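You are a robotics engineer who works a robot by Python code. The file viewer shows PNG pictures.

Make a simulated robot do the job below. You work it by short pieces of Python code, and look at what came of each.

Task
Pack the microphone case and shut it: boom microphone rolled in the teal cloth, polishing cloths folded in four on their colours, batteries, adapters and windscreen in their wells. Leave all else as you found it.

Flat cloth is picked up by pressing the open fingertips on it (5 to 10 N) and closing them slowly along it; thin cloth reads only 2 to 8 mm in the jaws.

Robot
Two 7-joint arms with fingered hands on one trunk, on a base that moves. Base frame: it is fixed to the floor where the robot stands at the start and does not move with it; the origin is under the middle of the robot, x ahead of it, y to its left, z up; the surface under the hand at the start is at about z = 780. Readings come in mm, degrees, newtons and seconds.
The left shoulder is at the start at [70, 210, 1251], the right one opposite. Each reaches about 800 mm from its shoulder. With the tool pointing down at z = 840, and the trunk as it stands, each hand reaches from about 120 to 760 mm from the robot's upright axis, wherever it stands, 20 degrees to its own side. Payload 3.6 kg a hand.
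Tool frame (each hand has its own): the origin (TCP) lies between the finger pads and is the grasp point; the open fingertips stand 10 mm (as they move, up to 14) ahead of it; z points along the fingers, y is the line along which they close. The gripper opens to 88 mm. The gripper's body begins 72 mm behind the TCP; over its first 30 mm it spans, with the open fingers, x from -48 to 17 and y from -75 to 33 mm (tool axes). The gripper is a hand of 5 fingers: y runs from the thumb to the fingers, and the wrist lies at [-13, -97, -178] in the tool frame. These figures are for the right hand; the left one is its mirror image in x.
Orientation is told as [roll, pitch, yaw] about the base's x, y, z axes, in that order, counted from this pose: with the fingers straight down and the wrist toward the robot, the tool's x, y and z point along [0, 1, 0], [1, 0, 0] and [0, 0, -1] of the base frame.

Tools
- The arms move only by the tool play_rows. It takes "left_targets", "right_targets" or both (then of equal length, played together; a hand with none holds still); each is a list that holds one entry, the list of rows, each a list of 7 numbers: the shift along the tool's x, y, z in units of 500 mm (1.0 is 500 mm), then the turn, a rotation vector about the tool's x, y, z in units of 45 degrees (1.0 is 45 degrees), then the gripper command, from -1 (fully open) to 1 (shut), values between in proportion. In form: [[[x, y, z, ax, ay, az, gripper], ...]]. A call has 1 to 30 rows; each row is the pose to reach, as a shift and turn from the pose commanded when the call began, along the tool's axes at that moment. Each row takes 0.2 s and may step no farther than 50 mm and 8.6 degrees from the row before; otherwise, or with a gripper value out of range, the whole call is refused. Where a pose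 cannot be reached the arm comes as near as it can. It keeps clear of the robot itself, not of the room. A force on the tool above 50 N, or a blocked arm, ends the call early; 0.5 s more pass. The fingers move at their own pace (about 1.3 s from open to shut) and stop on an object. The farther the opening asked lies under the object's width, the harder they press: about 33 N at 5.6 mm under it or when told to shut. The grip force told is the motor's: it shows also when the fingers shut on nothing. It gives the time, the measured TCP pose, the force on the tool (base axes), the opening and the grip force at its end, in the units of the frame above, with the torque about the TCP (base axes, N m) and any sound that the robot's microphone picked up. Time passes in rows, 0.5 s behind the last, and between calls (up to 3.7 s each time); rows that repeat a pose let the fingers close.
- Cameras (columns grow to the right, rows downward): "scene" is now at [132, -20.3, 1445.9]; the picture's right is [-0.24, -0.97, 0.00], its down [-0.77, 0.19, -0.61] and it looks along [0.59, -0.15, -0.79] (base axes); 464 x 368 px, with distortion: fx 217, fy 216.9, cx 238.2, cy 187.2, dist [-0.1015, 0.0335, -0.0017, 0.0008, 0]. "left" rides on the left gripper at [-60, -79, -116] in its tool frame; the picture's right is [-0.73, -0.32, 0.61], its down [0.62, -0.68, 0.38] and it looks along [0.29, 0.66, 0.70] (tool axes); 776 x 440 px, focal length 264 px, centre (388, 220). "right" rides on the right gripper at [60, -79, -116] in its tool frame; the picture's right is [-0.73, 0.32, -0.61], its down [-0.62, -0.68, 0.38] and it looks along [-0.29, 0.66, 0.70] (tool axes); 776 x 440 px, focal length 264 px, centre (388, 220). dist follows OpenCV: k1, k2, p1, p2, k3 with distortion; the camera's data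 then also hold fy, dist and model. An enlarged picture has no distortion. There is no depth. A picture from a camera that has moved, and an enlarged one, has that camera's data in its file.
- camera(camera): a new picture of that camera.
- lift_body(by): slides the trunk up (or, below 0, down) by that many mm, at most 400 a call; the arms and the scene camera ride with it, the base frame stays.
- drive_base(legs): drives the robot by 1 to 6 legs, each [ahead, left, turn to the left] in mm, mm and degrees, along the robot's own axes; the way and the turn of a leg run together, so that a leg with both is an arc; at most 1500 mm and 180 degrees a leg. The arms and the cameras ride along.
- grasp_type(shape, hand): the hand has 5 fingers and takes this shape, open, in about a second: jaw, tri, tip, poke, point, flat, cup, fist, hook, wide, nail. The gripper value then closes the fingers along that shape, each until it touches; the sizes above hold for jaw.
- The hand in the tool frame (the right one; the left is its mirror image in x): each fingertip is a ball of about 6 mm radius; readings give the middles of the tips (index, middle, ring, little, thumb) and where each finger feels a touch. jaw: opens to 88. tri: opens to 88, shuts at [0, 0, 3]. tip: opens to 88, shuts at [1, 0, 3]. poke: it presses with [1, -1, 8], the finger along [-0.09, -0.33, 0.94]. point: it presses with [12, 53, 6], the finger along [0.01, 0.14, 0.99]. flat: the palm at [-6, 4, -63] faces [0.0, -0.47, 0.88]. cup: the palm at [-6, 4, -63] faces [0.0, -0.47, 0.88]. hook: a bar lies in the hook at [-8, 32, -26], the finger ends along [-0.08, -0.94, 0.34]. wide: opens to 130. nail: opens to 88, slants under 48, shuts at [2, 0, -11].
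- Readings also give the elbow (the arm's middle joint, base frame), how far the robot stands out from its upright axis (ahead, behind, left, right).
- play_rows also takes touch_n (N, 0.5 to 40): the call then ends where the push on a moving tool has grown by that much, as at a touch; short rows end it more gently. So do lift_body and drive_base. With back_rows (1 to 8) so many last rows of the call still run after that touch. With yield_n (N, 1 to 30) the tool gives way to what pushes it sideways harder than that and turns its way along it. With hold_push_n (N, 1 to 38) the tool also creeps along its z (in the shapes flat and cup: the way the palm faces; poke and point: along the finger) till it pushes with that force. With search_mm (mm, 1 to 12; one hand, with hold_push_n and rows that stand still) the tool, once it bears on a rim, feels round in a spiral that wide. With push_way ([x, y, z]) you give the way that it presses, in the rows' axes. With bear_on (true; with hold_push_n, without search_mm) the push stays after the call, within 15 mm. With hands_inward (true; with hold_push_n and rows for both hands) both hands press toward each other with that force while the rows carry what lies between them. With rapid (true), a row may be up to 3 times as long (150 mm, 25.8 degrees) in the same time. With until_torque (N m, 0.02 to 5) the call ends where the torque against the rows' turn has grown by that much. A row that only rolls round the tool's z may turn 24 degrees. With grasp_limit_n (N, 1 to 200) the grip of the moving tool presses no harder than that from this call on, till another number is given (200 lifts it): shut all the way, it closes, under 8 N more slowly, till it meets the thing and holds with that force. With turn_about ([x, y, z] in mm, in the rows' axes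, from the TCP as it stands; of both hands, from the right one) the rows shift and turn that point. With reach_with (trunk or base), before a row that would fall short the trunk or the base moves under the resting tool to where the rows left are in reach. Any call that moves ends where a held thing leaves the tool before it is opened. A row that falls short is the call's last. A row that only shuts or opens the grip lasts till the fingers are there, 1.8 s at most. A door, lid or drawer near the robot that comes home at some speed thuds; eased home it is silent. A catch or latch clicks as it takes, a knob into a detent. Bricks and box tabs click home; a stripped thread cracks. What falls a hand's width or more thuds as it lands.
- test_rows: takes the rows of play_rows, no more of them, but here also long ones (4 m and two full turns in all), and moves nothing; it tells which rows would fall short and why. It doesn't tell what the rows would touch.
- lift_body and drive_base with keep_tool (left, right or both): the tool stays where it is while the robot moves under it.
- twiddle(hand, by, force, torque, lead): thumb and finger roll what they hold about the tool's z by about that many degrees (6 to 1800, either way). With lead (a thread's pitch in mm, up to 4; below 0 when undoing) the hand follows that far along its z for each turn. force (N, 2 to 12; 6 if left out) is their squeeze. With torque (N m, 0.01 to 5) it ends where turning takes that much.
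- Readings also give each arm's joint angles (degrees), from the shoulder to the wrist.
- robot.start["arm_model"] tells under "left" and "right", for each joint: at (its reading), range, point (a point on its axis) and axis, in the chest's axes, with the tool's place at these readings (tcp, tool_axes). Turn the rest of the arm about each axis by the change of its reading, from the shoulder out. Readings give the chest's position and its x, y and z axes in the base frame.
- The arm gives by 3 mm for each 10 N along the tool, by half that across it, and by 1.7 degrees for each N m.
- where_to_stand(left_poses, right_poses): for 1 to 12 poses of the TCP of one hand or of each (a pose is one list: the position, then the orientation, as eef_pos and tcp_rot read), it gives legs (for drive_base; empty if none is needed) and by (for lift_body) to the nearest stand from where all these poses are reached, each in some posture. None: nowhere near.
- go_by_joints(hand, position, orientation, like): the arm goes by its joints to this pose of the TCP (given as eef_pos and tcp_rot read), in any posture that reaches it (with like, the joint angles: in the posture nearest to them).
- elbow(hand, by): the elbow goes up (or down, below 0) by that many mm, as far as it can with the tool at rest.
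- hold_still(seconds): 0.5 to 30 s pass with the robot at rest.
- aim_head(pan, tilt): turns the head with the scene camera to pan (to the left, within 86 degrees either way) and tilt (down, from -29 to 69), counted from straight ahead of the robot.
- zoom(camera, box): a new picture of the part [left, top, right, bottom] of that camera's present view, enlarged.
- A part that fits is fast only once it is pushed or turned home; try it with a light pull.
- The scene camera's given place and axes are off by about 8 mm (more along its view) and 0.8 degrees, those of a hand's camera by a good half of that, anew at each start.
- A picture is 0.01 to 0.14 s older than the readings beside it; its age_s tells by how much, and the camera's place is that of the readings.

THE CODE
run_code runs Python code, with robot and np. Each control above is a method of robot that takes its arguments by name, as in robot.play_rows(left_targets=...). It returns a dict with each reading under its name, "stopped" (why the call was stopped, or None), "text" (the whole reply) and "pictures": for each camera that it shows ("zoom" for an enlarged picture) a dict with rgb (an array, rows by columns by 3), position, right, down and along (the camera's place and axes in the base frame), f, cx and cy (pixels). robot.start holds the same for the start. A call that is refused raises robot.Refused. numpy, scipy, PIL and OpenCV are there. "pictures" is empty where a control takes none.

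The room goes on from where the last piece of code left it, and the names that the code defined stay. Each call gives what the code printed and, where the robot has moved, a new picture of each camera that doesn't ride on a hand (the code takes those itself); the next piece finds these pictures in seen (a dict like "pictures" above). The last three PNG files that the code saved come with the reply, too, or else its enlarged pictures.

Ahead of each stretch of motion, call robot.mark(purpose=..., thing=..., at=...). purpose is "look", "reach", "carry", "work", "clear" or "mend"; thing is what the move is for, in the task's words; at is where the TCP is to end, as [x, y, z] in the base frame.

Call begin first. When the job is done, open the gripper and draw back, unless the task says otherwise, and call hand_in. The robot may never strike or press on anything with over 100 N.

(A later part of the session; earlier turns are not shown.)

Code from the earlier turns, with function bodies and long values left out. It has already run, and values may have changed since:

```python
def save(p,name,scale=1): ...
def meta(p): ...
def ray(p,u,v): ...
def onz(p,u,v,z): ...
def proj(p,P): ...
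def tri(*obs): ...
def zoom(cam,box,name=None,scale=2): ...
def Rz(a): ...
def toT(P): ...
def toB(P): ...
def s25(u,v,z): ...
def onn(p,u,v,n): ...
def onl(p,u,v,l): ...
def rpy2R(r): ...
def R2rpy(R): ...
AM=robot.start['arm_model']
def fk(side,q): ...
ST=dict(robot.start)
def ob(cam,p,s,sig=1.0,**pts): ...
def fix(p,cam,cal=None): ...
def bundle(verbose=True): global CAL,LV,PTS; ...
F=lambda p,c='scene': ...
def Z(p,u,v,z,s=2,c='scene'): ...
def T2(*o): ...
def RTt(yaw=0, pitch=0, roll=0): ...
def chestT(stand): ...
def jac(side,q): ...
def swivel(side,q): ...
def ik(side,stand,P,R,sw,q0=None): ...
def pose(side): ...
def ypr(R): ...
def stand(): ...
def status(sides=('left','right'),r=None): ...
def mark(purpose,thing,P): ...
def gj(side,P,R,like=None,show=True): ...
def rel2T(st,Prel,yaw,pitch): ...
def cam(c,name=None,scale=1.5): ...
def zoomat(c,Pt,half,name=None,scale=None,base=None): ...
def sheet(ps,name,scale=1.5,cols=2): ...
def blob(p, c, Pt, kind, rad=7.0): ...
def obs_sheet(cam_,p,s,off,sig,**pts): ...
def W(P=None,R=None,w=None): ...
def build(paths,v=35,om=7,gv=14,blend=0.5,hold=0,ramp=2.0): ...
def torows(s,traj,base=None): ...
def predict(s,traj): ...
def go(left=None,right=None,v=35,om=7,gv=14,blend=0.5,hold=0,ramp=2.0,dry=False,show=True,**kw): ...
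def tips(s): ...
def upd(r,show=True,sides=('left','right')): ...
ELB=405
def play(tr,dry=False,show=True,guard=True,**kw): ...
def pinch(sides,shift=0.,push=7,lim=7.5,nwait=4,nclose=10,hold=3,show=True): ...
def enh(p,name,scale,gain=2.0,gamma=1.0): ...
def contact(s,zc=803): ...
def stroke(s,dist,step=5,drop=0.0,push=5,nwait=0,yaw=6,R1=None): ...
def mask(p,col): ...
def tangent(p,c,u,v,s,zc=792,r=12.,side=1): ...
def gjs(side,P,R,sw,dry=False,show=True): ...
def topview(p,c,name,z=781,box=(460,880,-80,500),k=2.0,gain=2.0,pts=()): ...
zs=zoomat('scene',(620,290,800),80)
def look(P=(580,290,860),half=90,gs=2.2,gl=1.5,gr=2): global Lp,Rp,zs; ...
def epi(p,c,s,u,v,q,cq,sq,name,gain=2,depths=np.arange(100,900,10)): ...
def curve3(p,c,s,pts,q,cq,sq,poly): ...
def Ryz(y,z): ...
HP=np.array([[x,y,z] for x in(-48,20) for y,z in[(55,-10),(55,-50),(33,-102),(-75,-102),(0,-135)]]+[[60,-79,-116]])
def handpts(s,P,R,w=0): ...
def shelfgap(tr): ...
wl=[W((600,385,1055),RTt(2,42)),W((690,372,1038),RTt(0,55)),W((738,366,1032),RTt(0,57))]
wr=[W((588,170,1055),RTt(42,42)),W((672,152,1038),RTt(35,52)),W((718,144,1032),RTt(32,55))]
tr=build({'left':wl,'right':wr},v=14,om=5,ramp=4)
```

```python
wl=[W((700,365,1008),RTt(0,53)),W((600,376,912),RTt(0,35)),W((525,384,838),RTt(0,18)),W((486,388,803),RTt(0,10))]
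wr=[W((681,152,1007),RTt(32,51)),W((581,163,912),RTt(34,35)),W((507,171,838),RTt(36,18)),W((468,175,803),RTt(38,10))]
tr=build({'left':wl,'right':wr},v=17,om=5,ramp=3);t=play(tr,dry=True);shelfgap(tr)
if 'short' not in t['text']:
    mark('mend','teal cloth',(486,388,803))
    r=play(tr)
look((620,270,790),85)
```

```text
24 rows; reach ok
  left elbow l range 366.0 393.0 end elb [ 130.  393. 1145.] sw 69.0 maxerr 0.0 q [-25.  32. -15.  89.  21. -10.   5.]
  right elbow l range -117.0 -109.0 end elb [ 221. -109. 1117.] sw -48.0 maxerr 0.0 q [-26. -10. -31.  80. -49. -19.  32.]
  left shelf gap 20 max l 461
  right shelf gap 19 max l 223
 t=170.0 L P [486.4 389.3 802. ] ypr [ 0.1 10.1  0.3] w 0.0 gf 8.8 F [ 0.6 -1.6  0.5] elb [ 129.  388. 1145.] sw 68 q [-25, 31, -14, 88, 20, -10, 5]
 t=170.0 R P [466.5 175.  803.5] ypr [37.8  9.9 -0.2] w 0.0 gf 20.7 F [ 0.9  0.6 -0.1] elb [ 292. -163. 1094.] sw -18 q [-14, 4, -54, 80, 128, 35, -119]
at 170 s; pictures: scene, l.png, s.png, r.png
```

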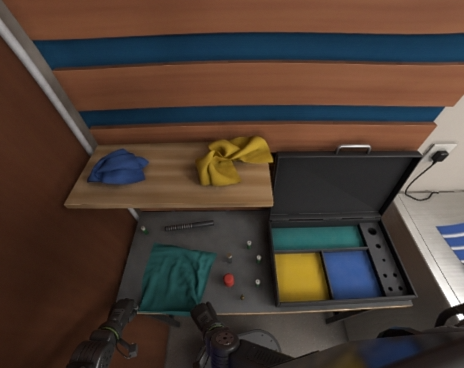

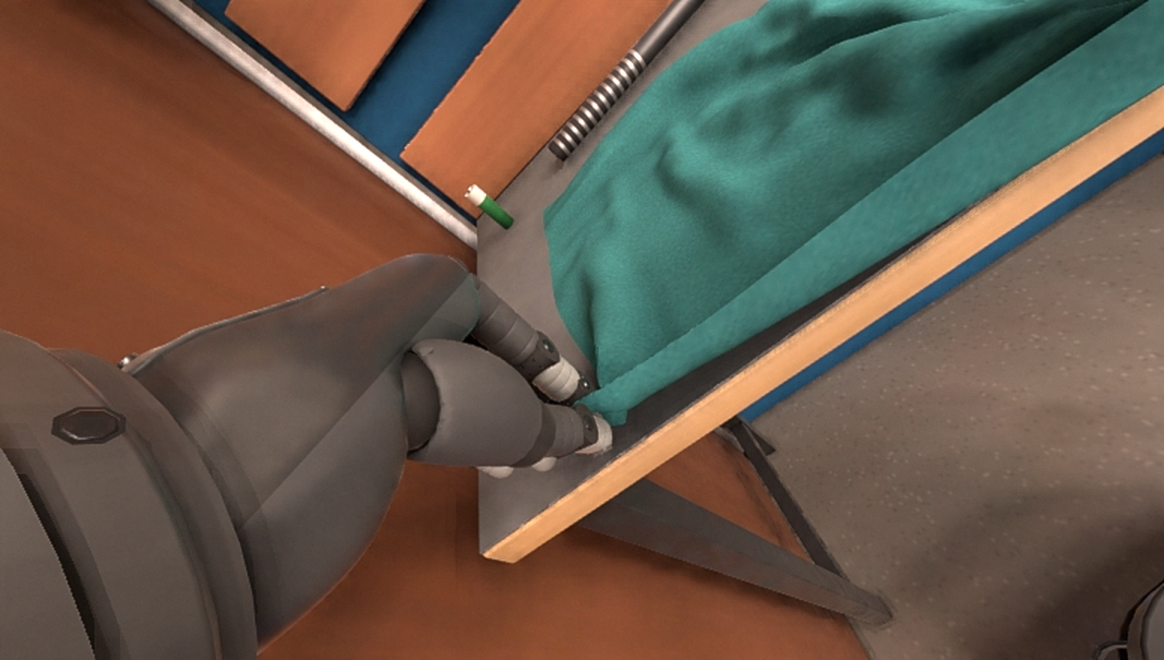

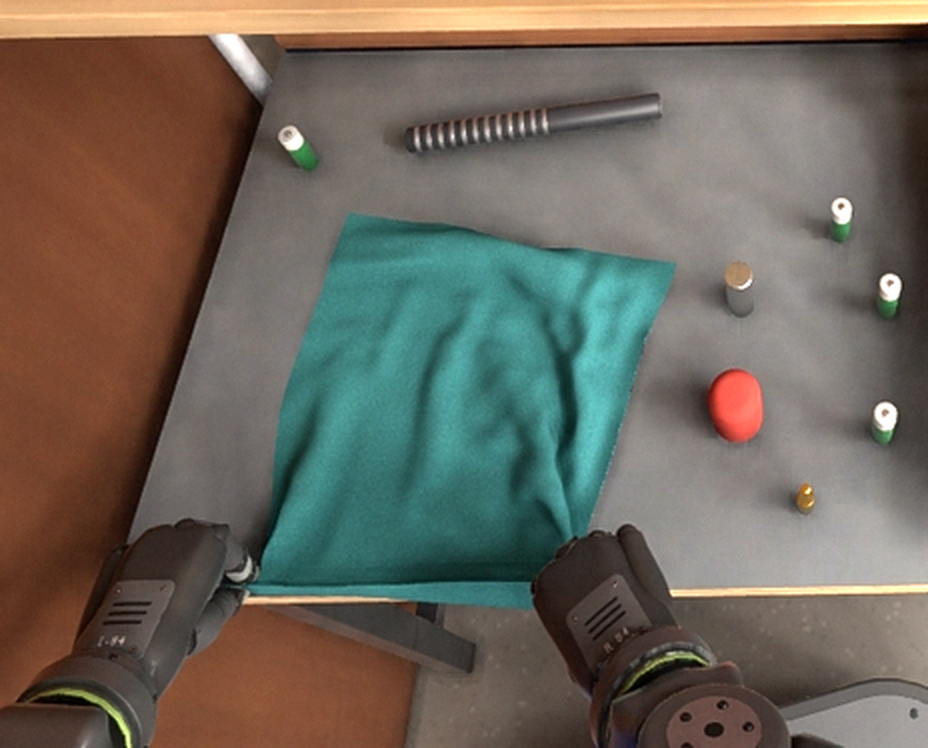

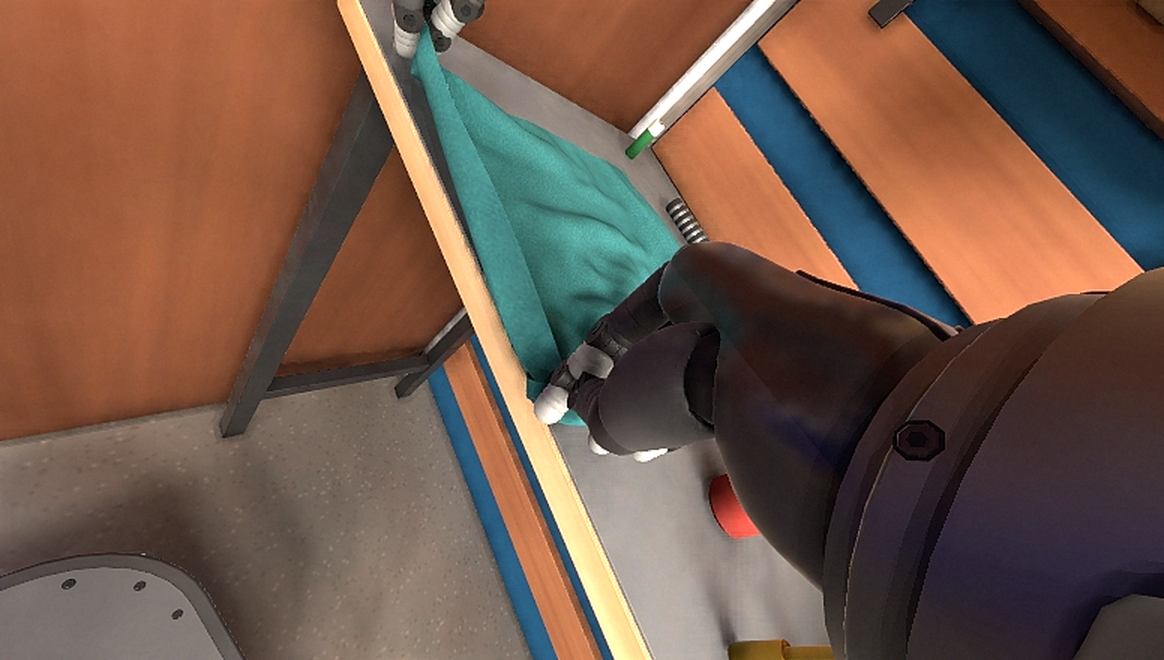

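```python
status()
import inspect
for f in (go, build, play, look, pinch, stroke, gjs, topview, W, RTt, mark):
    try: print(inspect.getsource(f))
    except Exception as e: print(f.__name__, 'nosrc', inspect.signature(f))
look(np.array([620,270,780.]),260)
```

```text
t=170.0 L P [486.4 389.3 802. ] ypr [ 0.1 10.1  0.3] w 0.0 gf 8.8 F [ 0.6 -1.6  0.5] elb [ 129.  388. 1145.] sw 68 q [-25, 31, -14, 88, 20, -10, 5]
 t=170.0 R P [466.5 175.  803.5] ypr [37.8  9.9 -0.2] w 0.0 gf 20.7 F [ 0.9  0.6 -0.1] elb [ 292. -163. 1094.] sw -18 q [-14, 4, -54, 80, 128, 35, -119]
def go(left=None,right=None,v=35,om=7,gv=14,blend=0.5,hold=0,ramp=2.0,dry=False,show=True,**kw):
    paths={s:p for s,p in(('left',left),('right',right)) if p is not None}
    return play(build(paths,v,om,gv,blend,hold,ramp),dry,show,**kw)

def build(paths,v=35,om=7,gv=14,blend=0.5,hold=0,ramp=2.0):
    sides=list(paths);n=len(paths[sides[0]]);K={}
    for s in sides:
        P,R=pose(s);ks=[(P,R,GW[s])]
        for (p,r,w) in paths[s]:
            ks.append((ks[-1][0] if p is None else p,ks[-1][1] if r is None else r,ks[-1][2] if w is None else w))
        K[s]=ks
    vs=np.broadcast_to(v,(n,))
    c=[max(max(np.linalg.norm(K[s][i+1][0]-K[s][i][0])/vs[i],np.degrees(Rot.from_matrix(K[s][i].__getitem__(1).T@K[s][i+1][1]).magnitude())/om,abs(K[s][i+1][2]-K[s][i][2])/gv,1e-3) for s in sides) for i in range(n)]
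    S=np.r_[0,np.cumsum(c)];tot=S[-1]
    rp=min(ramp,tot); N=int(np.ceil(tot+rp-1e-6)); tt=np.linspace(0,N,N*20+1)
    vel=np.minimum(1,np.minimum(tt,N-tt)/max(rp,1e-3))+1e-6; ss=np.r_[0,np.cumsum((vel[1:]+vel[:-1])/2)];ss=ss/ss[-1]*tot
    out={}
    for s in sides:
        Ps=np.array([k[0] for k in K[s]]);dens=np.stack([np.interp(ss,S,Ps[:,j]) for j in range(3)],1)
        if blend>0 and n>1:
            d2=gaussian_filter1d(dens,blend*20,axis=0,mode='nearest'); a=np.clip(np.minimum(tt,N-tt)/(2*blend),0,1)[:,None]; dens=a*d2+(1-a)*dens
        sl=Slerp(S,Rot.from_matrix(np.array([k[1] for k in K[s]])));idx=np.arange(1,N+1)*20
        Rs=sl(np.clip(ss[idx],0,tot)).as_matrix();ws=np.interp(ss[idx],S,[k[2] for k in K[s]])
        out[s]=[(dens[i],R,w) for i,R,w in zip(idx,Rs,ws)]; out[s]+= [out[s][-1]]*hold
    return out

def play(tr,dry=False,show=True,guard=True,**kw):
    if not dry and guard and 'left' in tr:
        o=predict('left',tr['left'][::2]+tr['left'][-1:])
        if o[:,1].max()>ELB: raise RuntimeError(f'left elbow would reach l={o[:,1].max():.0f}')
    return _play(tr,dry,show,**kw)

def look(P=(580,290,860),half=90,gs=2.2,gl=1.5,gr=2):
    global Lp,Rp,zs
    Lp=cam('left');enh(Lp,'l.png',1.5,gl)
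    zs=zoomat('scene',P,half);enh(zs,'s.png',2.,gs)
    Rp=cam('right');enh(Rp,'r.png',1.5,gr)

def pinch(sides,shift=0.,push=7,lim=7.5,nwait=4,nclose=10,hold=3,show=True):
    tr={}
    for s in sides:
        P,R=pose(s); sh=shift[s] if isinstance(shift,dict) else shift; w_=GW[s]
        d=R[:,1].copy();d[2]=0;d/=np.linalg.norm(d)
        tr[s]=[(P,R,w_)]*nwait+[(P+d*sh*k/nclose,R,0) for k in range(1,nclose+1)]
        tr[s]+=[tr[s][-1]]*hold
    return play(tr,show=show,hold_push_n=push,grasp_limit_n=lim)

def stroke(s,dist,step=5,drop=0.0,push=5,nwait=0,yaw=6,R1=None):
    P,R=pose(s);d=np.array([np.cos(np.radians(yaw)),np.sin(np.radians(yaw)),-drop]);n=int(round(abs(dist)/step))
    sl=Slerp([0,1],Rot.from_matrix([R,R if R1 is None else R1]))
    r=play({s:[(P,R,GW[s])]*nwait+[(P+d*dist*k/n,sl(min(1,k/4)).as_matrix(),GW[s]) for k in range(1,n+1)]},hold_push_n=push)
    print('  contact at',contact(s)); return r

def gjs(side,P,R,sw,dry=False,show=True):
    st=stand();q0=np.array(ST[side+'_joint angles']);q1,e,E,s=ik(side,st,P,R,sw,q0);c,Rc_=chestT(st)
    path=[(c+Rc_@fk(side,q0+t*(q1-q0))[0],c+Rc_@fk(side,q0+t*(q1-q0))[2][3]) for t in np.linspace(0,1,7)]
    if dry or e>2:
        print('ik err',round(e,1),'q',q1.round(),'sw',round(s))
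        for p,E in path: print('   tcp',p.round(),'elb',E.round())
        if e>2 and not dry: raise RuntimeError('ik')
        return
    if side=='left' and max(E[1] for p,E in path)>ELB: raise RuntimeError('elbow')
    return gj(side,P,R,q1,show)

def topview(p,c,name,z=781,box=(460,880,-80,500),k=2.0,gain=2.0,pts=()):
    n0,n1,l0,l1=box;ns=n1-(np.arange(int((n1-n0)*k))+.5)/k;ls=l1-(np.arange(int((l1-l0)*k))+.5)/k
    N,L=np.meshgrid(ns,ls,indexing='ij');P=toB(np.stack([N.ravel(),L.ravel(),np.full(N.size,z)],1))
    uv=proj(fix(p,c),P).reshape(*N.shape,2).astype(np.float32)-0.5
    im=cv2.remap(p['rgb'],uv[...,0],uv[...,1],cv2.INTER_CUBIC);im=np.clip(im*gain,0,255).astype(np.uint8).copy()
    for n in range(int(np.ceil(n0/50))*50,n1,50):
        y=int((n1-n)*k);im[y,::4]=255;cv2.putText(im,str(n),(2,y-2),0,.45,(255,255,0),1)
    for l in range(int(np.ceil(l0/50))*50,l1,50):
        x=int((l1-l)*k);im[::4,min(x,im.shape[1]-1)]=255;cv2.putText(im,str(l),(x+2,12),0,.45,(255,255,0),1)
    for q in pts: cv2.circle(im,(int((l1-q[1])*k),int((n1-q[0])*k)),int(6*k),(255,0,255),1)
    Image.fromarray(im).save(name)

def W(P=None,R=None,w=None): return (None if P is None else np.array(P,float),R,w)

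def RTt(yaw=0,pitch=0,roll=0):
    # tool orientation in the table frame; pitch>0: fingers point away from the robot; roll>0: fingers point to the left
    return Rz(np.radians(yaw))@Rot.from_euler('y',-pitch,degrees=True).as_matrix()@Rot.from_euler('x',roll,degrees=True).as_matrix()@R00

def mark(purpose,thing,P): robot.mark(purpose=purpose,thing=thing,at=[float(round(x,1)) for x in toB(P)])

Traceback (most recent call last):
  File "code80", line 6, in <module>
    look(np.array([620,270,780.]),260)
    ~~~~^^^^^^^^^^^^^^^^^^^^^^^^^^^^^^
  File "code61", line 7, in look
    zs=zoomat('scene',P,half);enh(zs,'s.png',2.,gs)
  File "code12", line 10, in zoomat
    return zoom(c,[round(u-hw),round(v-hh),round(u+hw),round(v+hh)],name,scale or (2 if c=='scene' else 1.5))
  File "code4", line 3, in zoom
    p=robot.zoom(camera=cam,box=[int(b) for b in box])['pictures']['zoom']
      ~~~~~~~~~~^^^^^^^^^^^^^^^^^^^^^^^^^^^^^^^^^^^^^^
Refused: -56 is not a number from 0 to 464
at 170 s; pictures: l.png
```

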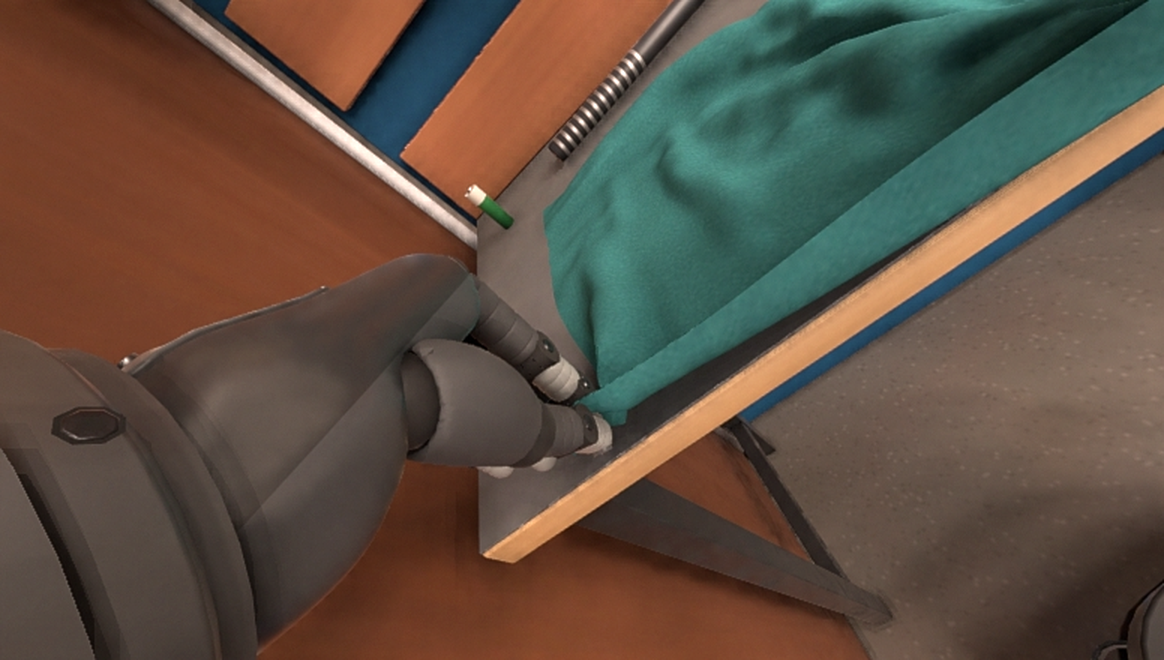

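```python
Sp=cam('scene');enh(Sp,'s.png',2.5,1.8)
Rp=cam('right');enh(Rp,'r.png',1.5,2)
topview(Sp,'scene','t.png',k=1.8)
```

```text
at 170 s; pictures: s.png, r.png, t.png
```

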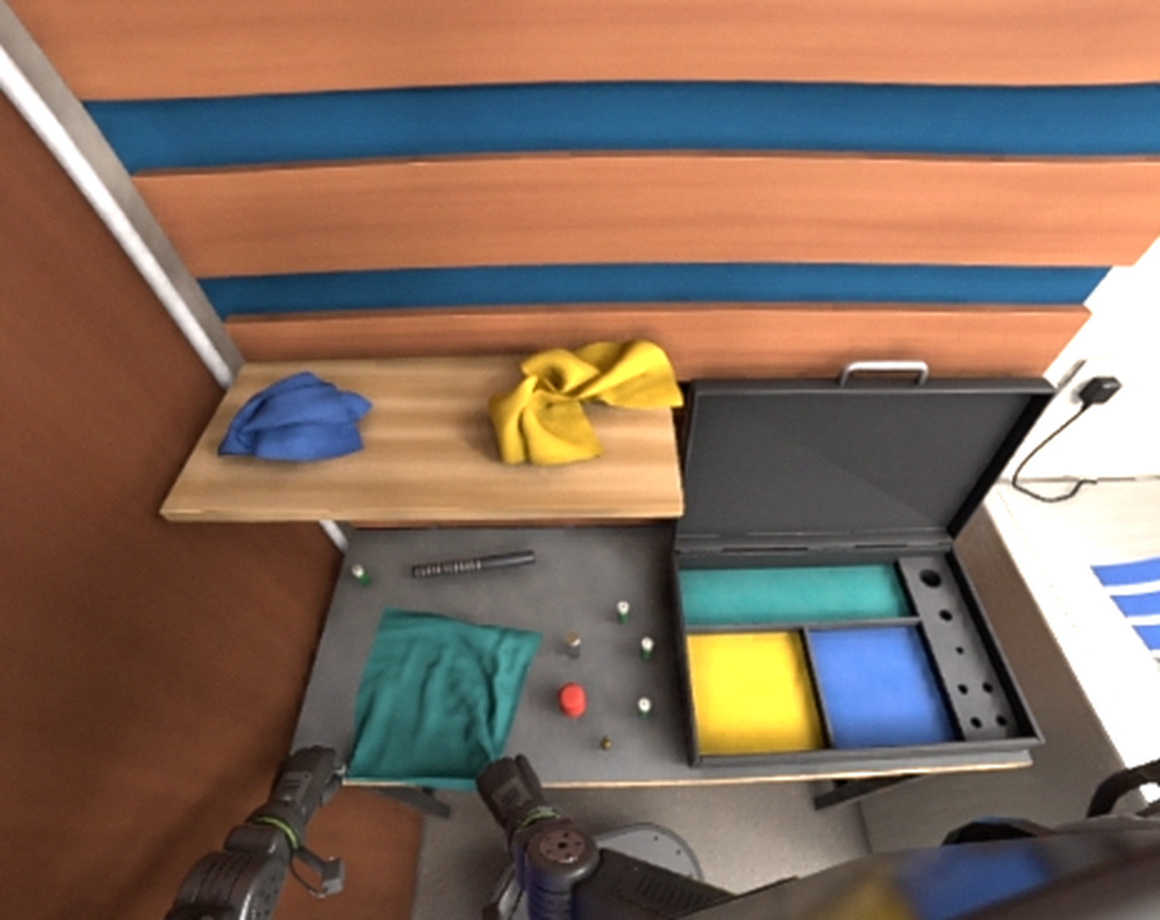

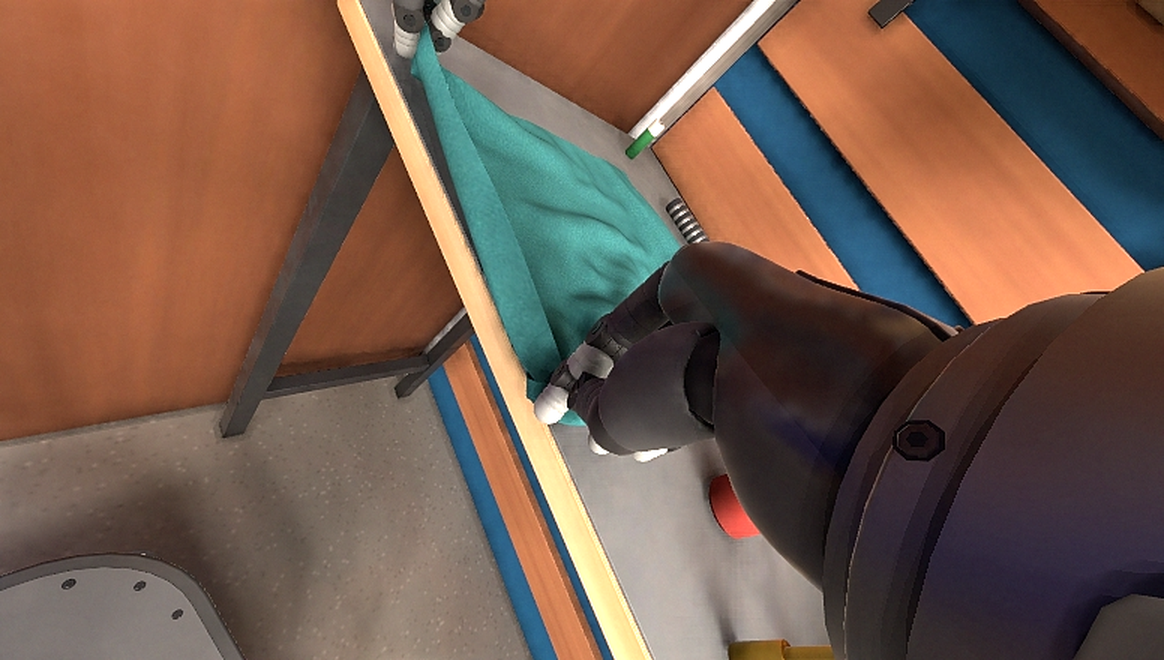

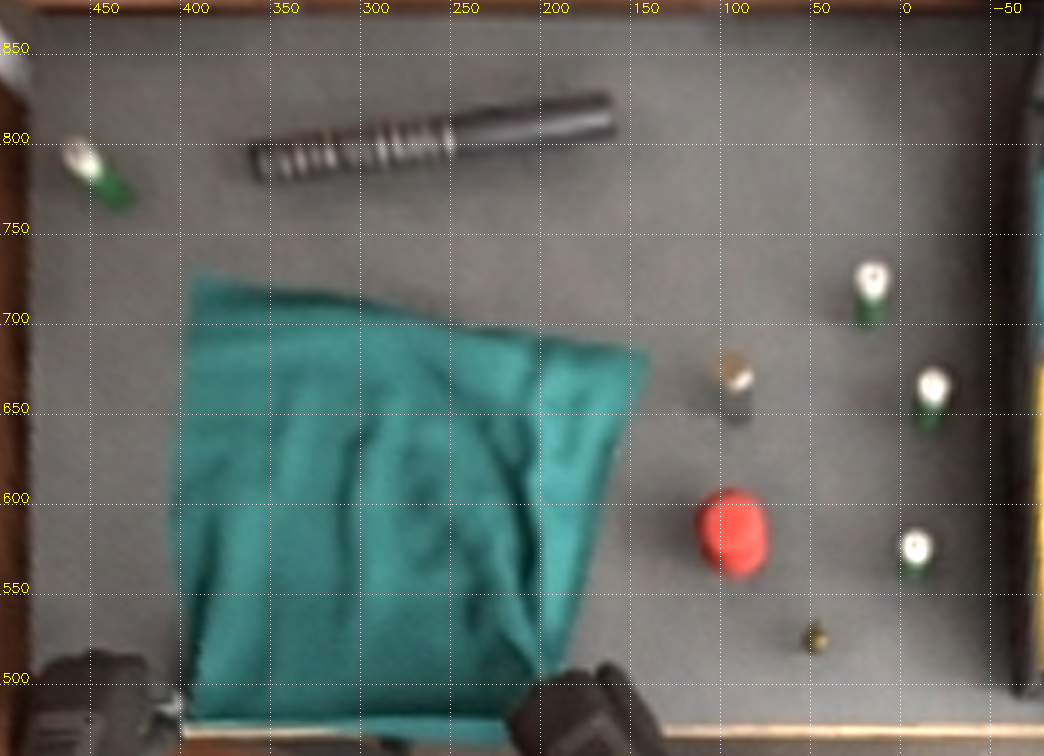

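```python
a=zoomat('left',pose('left')[0],110);enh(a,'a.png',1.5,1.8)
b=zoomat('right',pose('right')[0],110);enh(b,'b.png',1.5,1.8)
c=zoomat('right',pose('left')[0],70);enh(c,'c.png',1.5,1.8)
print(tips('left').round(),tips('right').round())
```

```text
[[491. 386. 798.]
 [487. 399. 797.]
 [485. 412. 802.]
 [485. 424. 812.]
 [482. 391. 797.]] [[461. 175. 802.]
 [478. 171. 800.]
 [480. 156. 803.]
 [487. 147. 814.]
 [476. 179. 810.]]
at 170 s; pictures: a.png, b.png, c.png
```

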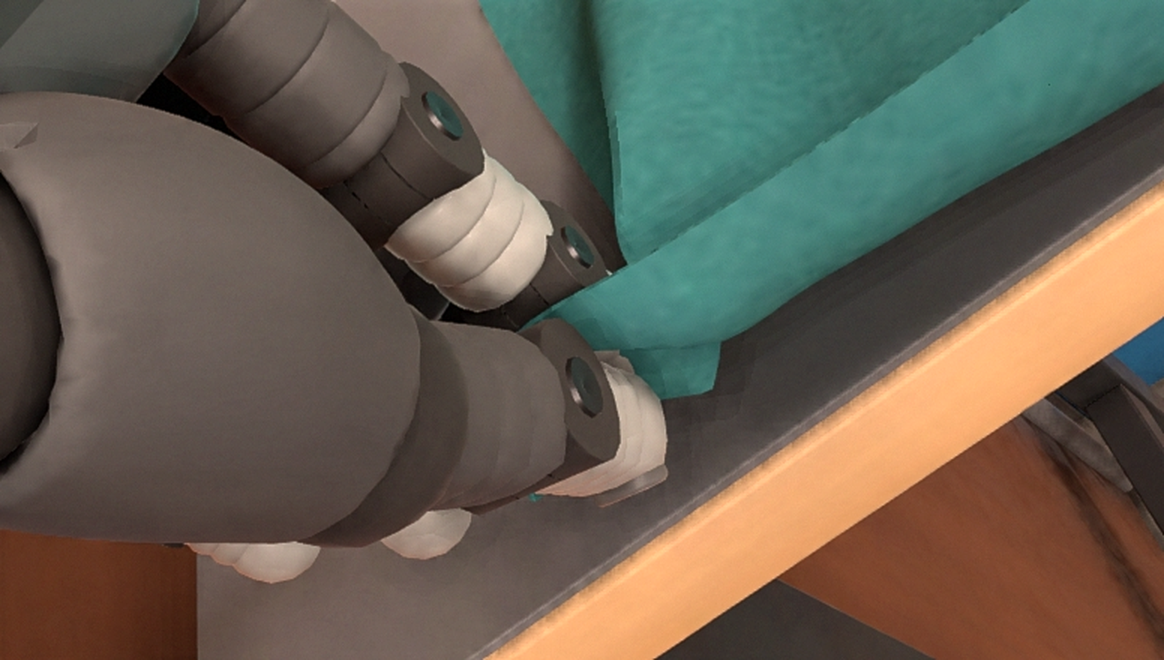

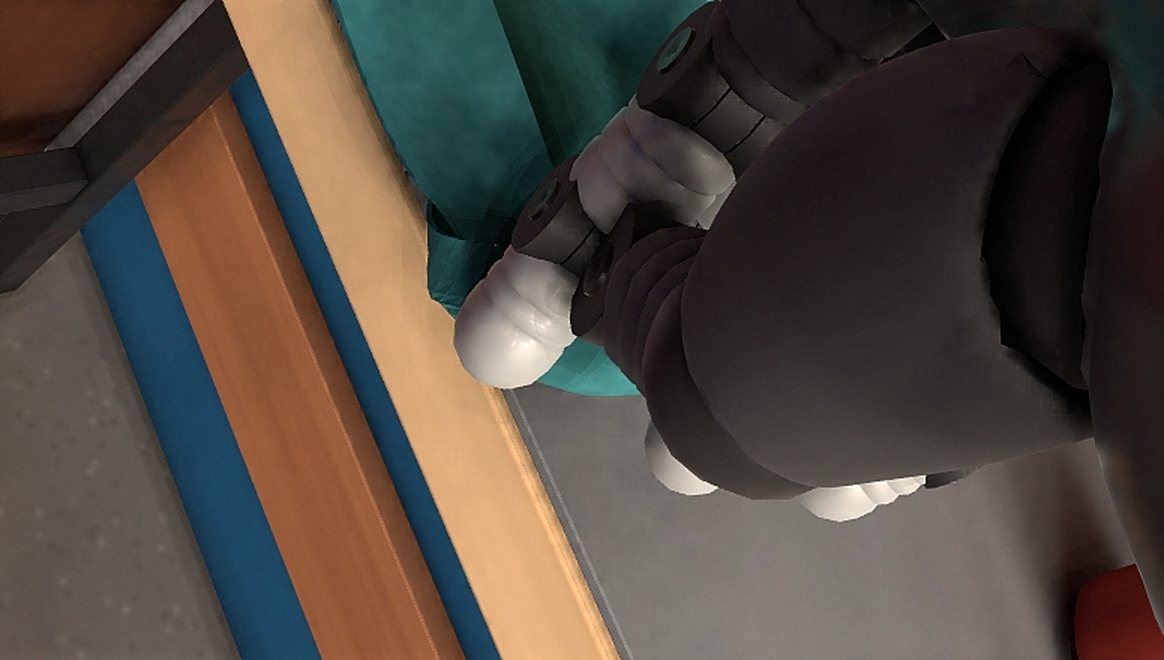

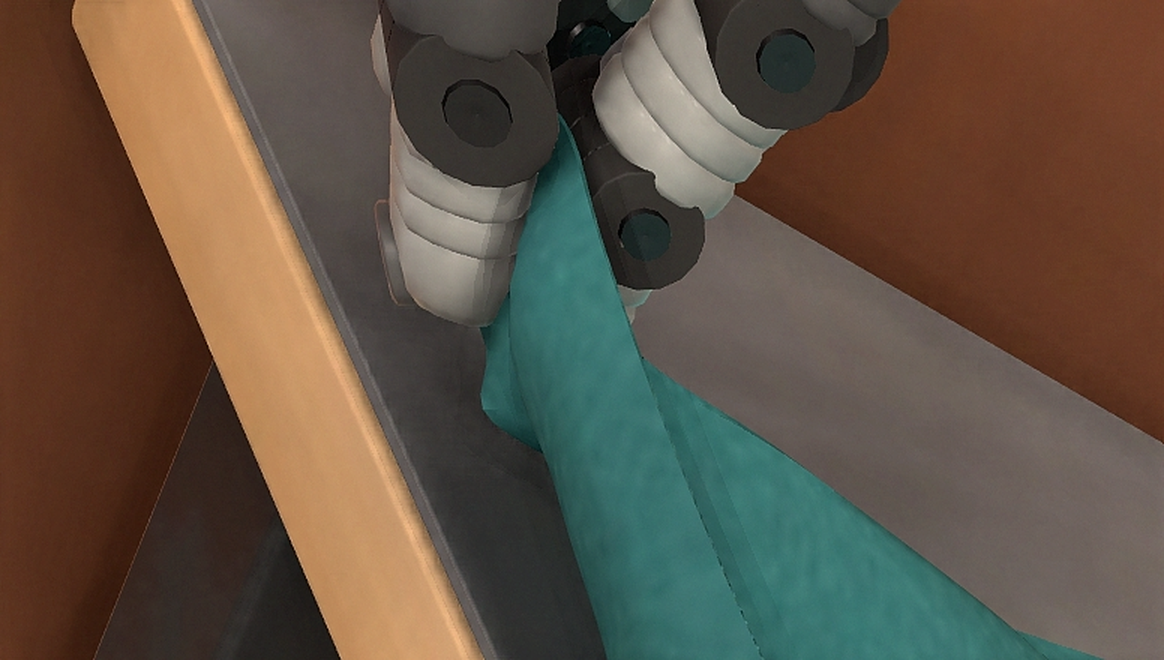

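```python
m1=zoomat('left',np.array([800,290,790.]),130);enh(m1,'a.png',1.5,1.8)
m2=zoomat('scene',np.array([800,257,790.]),45);enh(m2,'b.png',2,2.2)
print(stand(), ELB)
print(AM['left']['range'])
P,R=pose('left')
tr=build({'left':[W(P+[0,0,95])]},v=15);o=predict('left',tr['left']);print(o[-1].round())
P,R=pose('right')
tr=build({'right':[W(P+[0,0,95])]},v=15);o=predict('right',tr['right']);print(o[-1].round())
```

```text
(np.float64(229.24305078618033), np.float64(39.482574209956766), 13.0, 1395.2) 405
[[-66.0, 170.0], [-23.0, 147.0], [-147.0, 147.0], [2.0, 144.0], [-164.0, 164.0], [-81.0, 81.0], [-172.0, 172.0]]
[  92.  404. 1173.   67.    0.  -35.   35.   -4.  112.   20.  -25.    9.]
[ 283. -188. 1096.  -15.    0.  -16.    9.  -57.  104.  141.   51. -136.]
at 170 s; pictures: a.png, b.png
```

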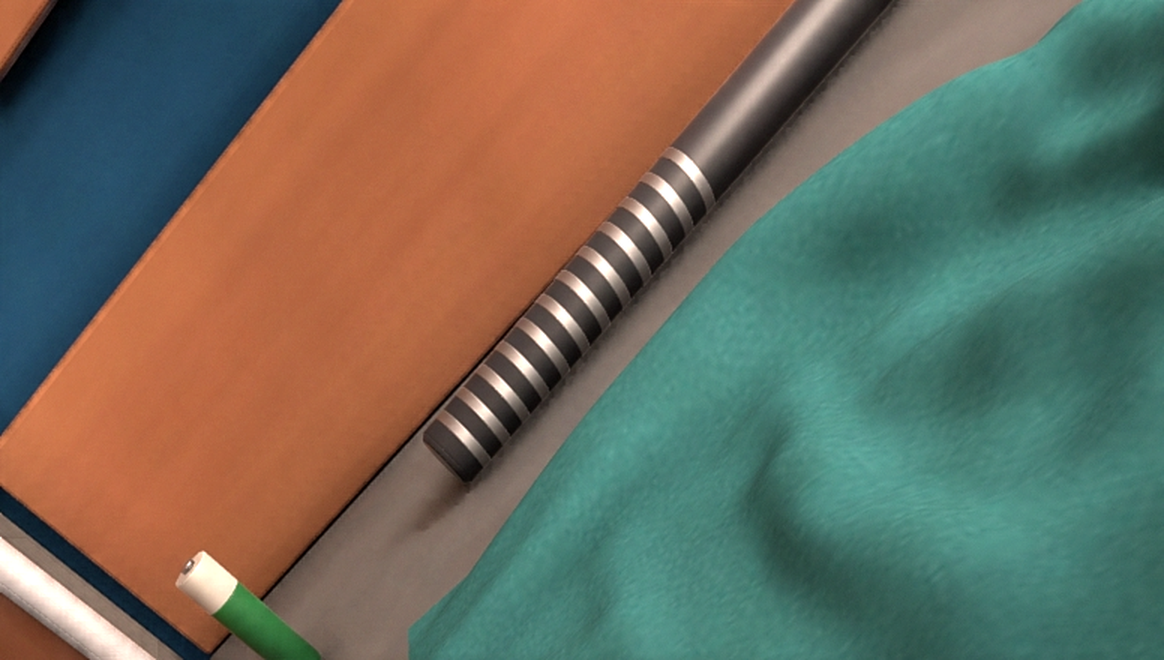

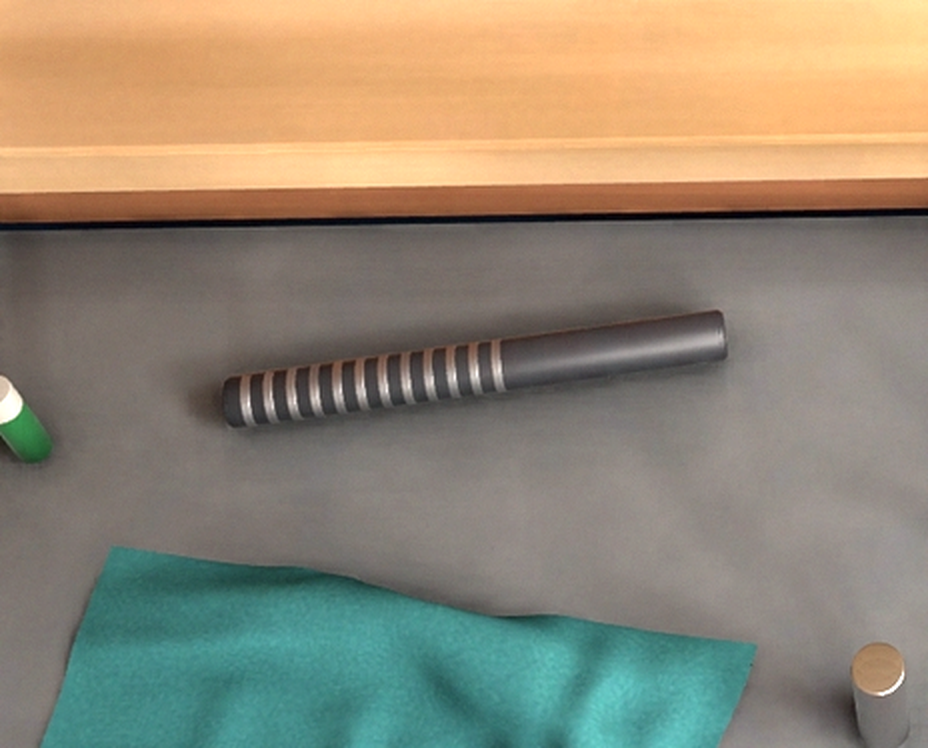

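```python
eL=Z(m2,224,403,790.5);eR=Z(m2,727,335,790.5)
print(eL.round(1),eR.round(1),np.linalg.norm(eL-eR))
print(T2((m2,'scene',2,224,403),(m1,'left',1.5,446,460)), T2((m2,'scene',2,504,363),(m1,'left',1.5,698,173)))
MC=(eL+eR)/2;d=eL-eR;MY=np.degrees(np.arctan2(-d[0],d[1]));print(MC,MY)
print('far corners',Z(m2,113,547,782).round(),Z(m2,756,646,782).round())
st=stand()
for dz in (0,-50,-70,-95):
    s2=(st[0],st[1],st[2],st[3]+dz)
    for sw in (20,35,50):
        q,e,E,s=ik('left',s2,[MC[0],MC[1],792],RTt(MY,3,0),sw,np.array(ST['left_joint angles']))
        print(dz,sw,'err',round(e,1),q.round(),E.round())
```

```text
[783.8 357.6 790.5] [811.2 156.9 790.5] 202.58297631163381
(array([783.9, 356.5, 789.5]), [1.4, 1.4]) (array([800.7, 246.5, 788.1]), [1.1, 1.1])
[797.5 257.3 790.5] 7.785114801488673
far corners [727. 392. 782.] [684. 139. 782.]
0 20 err 15.6 [ 40.  -7. -32.  11. -13. -13.  41.] [ 469.  258. 1179.]
0 35 err 15.6 [ 41.  -6. -49.  11.  -4. -13.  48.] [ 469.  258. 1179.]
0 50 err 15.6 [ 42.  -5. -62.  11.   4. -13.  54.] [ 469.  258. 1179.]
-50 20 err 0.0 [ 32.  -1. -31.  39.  -4. -31.  29.] [ 432.  283. 1098.]
-50 35 err 0.0 [ 35.   3. -45.  39.   2. -31.  39.] [ 438.  300. 1105.]
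-50 50 err 0.0 [ 39.   6. -59.  39.   7. -31.  49.] [ 446.  314. 1114.]
-70 20 err 0.0 [ 29.   1. -30.  48.  -2. -37.  28.] [ 420.  291. 1071.]
-70 35 err 0.0 [ 33.   6. -44.  48.   3. -37.  38.] [ 428.  313. 1080.]
-70 50 err 0.0 [ 38.  10. -59.  48.   8. -36.  49.] [ 439.  331. 1093.]
-95 20 err 0.0 [ 28.   3. -30.  56.  -1. -43.  27.] [ 411.  298. 1041.]
-95 35 err 0.0 [ 32.   8. -44.  56.   4. -43.  37.] [ 420.  325. 1052.]
-95 50 err 0.0 [ 37.  13. -58.  56.  10. -42.  48.] [ 433.  347. 1068.]
at 170 s; pictures: none, as the robot has not moved
```

```python
mark('reach','boom microphone',[MC[0],MC[1],792])
upd(robot.lift_body(by=-70,keep_tool='both'))
go(left=[W([494,389,794],None,0)],v=8,show=False)
go(left=[W(None,None,26),W([494,389,850],RTt(2,8,0),32)],v=[10,22],gv=9)
look(np.array([520,300,790.]),70)
gjs('left',np.array([MC[0]-25,MC[1],850]),RTt(MY,6,0),35,dry=True)
```

```text
t=171.6 L P [485.7 387.5 803.5] ypr [ 0.3 10.1  0.3] w 0.0 gf 8.9 F [ 0.3  0.5 -0.5] elb [  97.  395. 1095.] sw 67 q [-33, 34, -6, 106, 19, -21, 8]
 t=171.6 R P [466.2 174.9 803.8] ypr [37.8  9.9 -0.2] w 0.0 gf 19.8 F [-0.1  0.3 -0.4] elb [ 283. -185. 1022.] sw -16 q [-16, 8, -56, 98, 138, 46, -132]
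 t=176.5 L P [493.2 389.5 849.4] ypr [ 1.9  7.9 -0.1] w 32.9 gf 0.1 F [ 0.2 -0.2  1.1] elb [  97.  403. 1104.] sw 63 q [-34, 36, -2, 116, 20, -32, 11]
ik err 0.0 q [ 26.  14. -43.  75.   1. -50.  40.] sw 35
   tcp [495. 392. 849.] elb [  95.  406. 1102.]
   tcp [532. 373. 825.] elb [ 134.  396. 1074.]
   tcp [575. 349. 810.] elb [ 179.  386. 1053.]
   tcp [623. 322. 804.] elb [ 228.  377. 1041.]
   tcp [673. 296. 809.] elb [ 280.  368. 1038.]
   tcp [723. 274. 824.] elb [ 333.  359. 1045.]
   tcp [773. 257. 850.] elb [ 384.  349. 1062.]
at 176 s; pictures: scene, l.png, s.png, r.png
```

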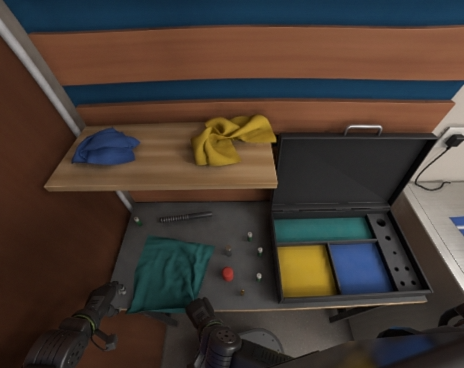

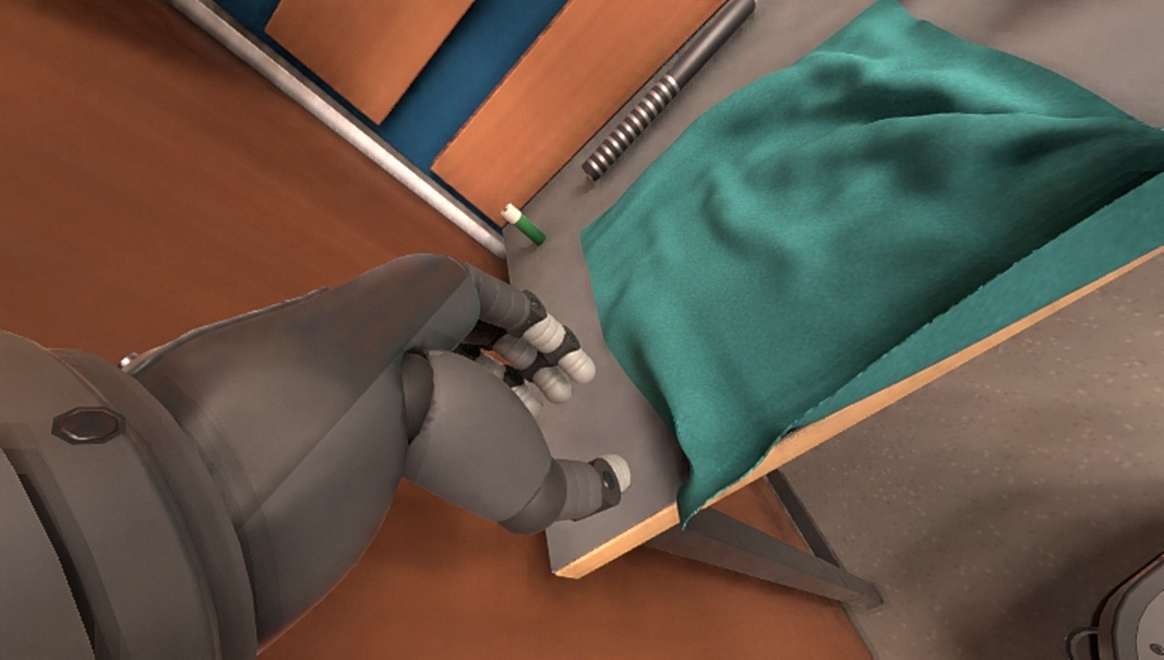

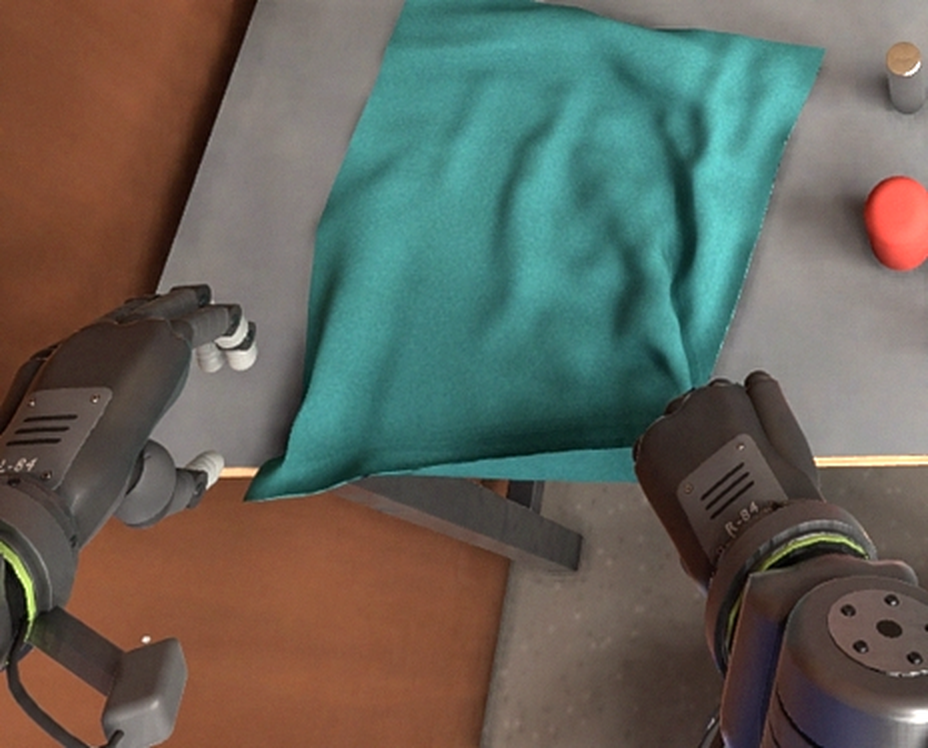

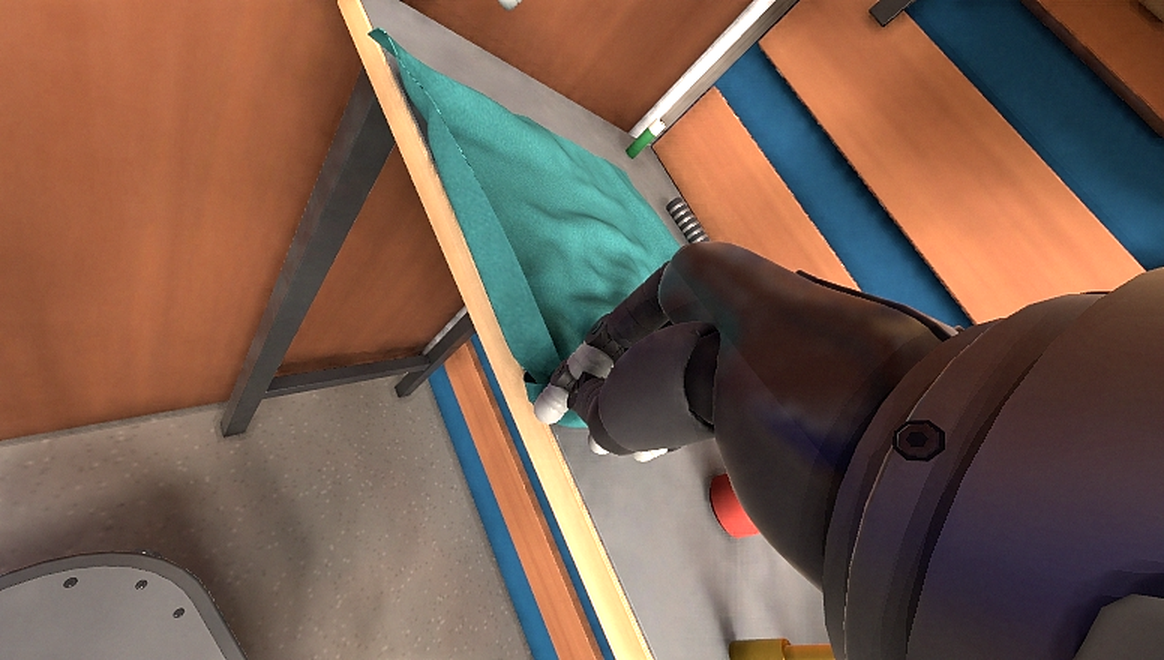

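```python
Rm=RTt(MY,3,0)
# tool x of left hand: thumb at x=0, fingers' middle at +9
G=np.array([MC[0],MC[1],792.3])-3*Rm[:,1]*np.array([1,1,0])-4*Rm[:,0]*np.array([1,1,0])
print(G)
tr=build({'left':[W([600,330,860],None,44),W(G+[-8,0,55],Rm,46),W(G,Rm,46)]},v=[35,35,15])
o=predict('left',tr['left']);print(o[::2,:5].round())
for sw in (45,35):
    q,e,E,s=ik('left',stand(),*pose('left'),sw,np.array(ST['left_joint angles']));print(sw,q.round(),E.round())
gjs('left',np.array([MC[0]-25,MC[1],900]),RTt(MY,6,0),35,dry=True)
```

```text
[795.1 252.9 792.3]
[[ 102.  403. 1096.   60.    0.]
 [ 142.  385. 1065.   44.    0.]
 [ 197.  360. 1039.   30.    0.]
 [ 260.  331. 1026.   19.    0.]
 [ 325.  304. 1030.   12.    0.]
 [ 386.  280. 1050.    8.    0.]
 [ 401.  275. 1057.    8.    0.]
 [ 413.  271. 1064.    8.    0.]]
45 [-34.  20.   7. 117.  31. -39. -13.] [  92.  337. 1072.]
35 [-33.  12.  13. 117.  34. -44. -24.] [ 101.  299. 1058.]
ik err 0.0 q [ 27.  16. -41.  84.   4. -59.  38.] sw 35
   tcp [495. 392. 849.] elb [  95.  406. 1102.]
   tcp [535. 371. 834.] elb [ 135.  398. 1075.]
   tcp [580. 347. 828.] elb [ 180.  390. 1055.]
   tcp [628. 322. 831.] elb [ 229.  383. 1043.]
   tcp [678. 297. 845.] elb [ 281.  376. 1041.]
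   tcp [726. 275. 868.] elb [ 334.  369. 1049.]
   tcp [773. 257. 900.] elb [ 384.  361. 1067.]
at 176 s; pictures: none, as the robot has not moved
```

```python
play(build({'left':[W([600,330,860],None,44),W(G+[-4,0,45],Rm,46),W(G,Rm,46)]},v=[35,35,14]))
print(tips('left').round(1))
Lp=zoomat('left',G,150);enh(Lp,'l.png',1.5,1.8)
```

```text
t=180.4 L P [796.9 254.3 790.5] ypr [7.6 3.2 0.3] w 45.1 gf 0.1 F [-0.5 -0.3  0.7] elb [ 417.  299. 1071.] sw 24 q [30, 3, -34, 49, -2, -37, 31]
[[826.1 253.6 789.1]
 [823.  268.  788.9]
 [822.4 280.7 792. ]
 [822.2 293.9 802.3]
 [767.7 251.4 787.7]]
at 180 s; pictures: scene, l.png
```

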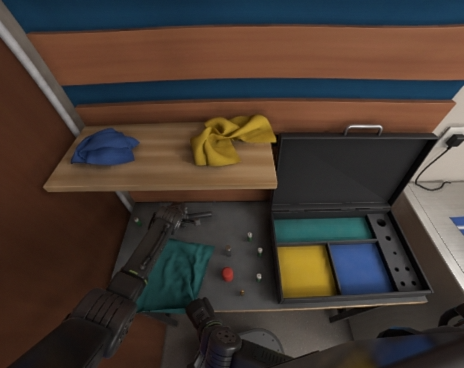

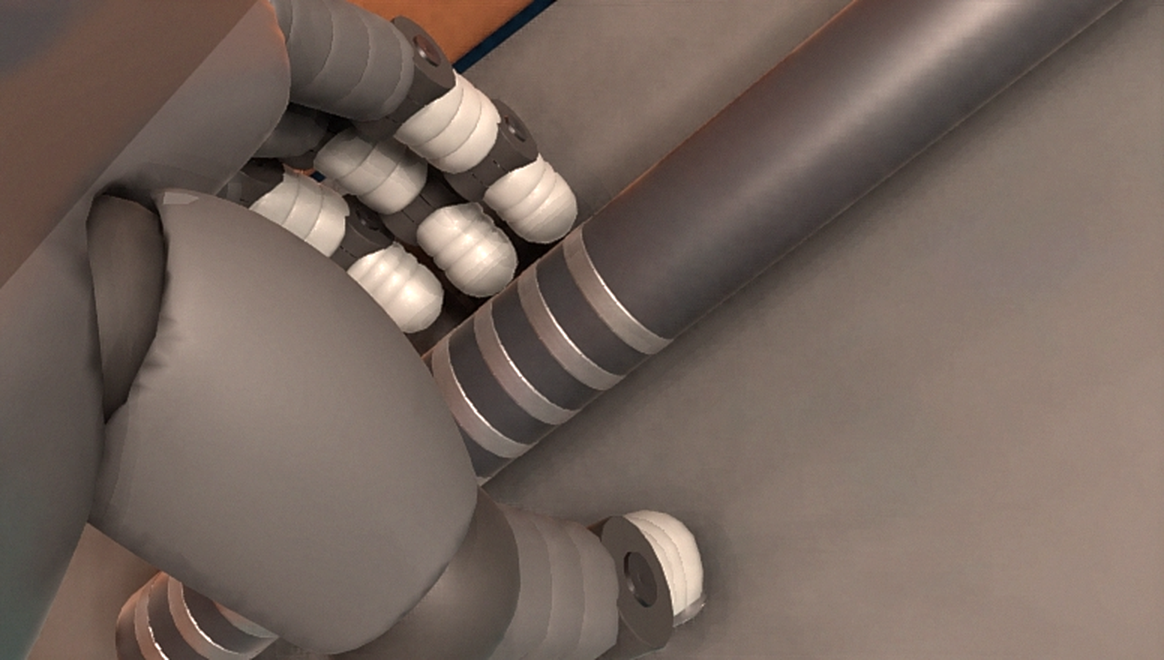

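```python
P,R=pose('left')
play({'left':[(P+[0,0,.8],R,0)]*4},grasp_limit_n=15)
print('corner',T2((zs,'scene',2,245,499),(Rp,'right',1.5,369,33)))
for uv in [(285,458),(305,385),(315,240),(345,150),(403,0),(822,48),(778,165),(718,358),(703,385)]: print(uv,Z(zs,*uv,783).round())
```

```text
extra {'left_mean force': [0.21, 0.45, 0.29], 'right_mean force': [0.23, 0.21, 0.3]}
 t=182.8 L P [795.9 256.  792.8] ypr [7.7 3.2 0.3] w 16.5 gf 15.0 F [-0.4  0.2  1.1] elb [ 417.  299. 1072.] sw 24 q [30, 3, -34, 50, -1, -38, 31]
   touch left [[-7.4, 7.1, 3.7], None, [21.7, 7.3, -0.6], None, [-0.7, -14.3, 2.9]]
corner (array([460.8, 400.4, 789.9]), [0.4, 0.4])
(285, 458) [478. 390. 783.]
(305, 385) [510. 390. 783.]
(315, 240) [580. 406. 783.]
(345, 150) [628. 404. 783.]
(403, 0) [717. 394. 783.]
(822, 48) [683. 141. 783.]
(778, 165) [616. 161. 783.]
(718, 358) [520. 184. 783.]
(703, 385) [507. 190. 783.]
at 183 s; pictures: scene
```

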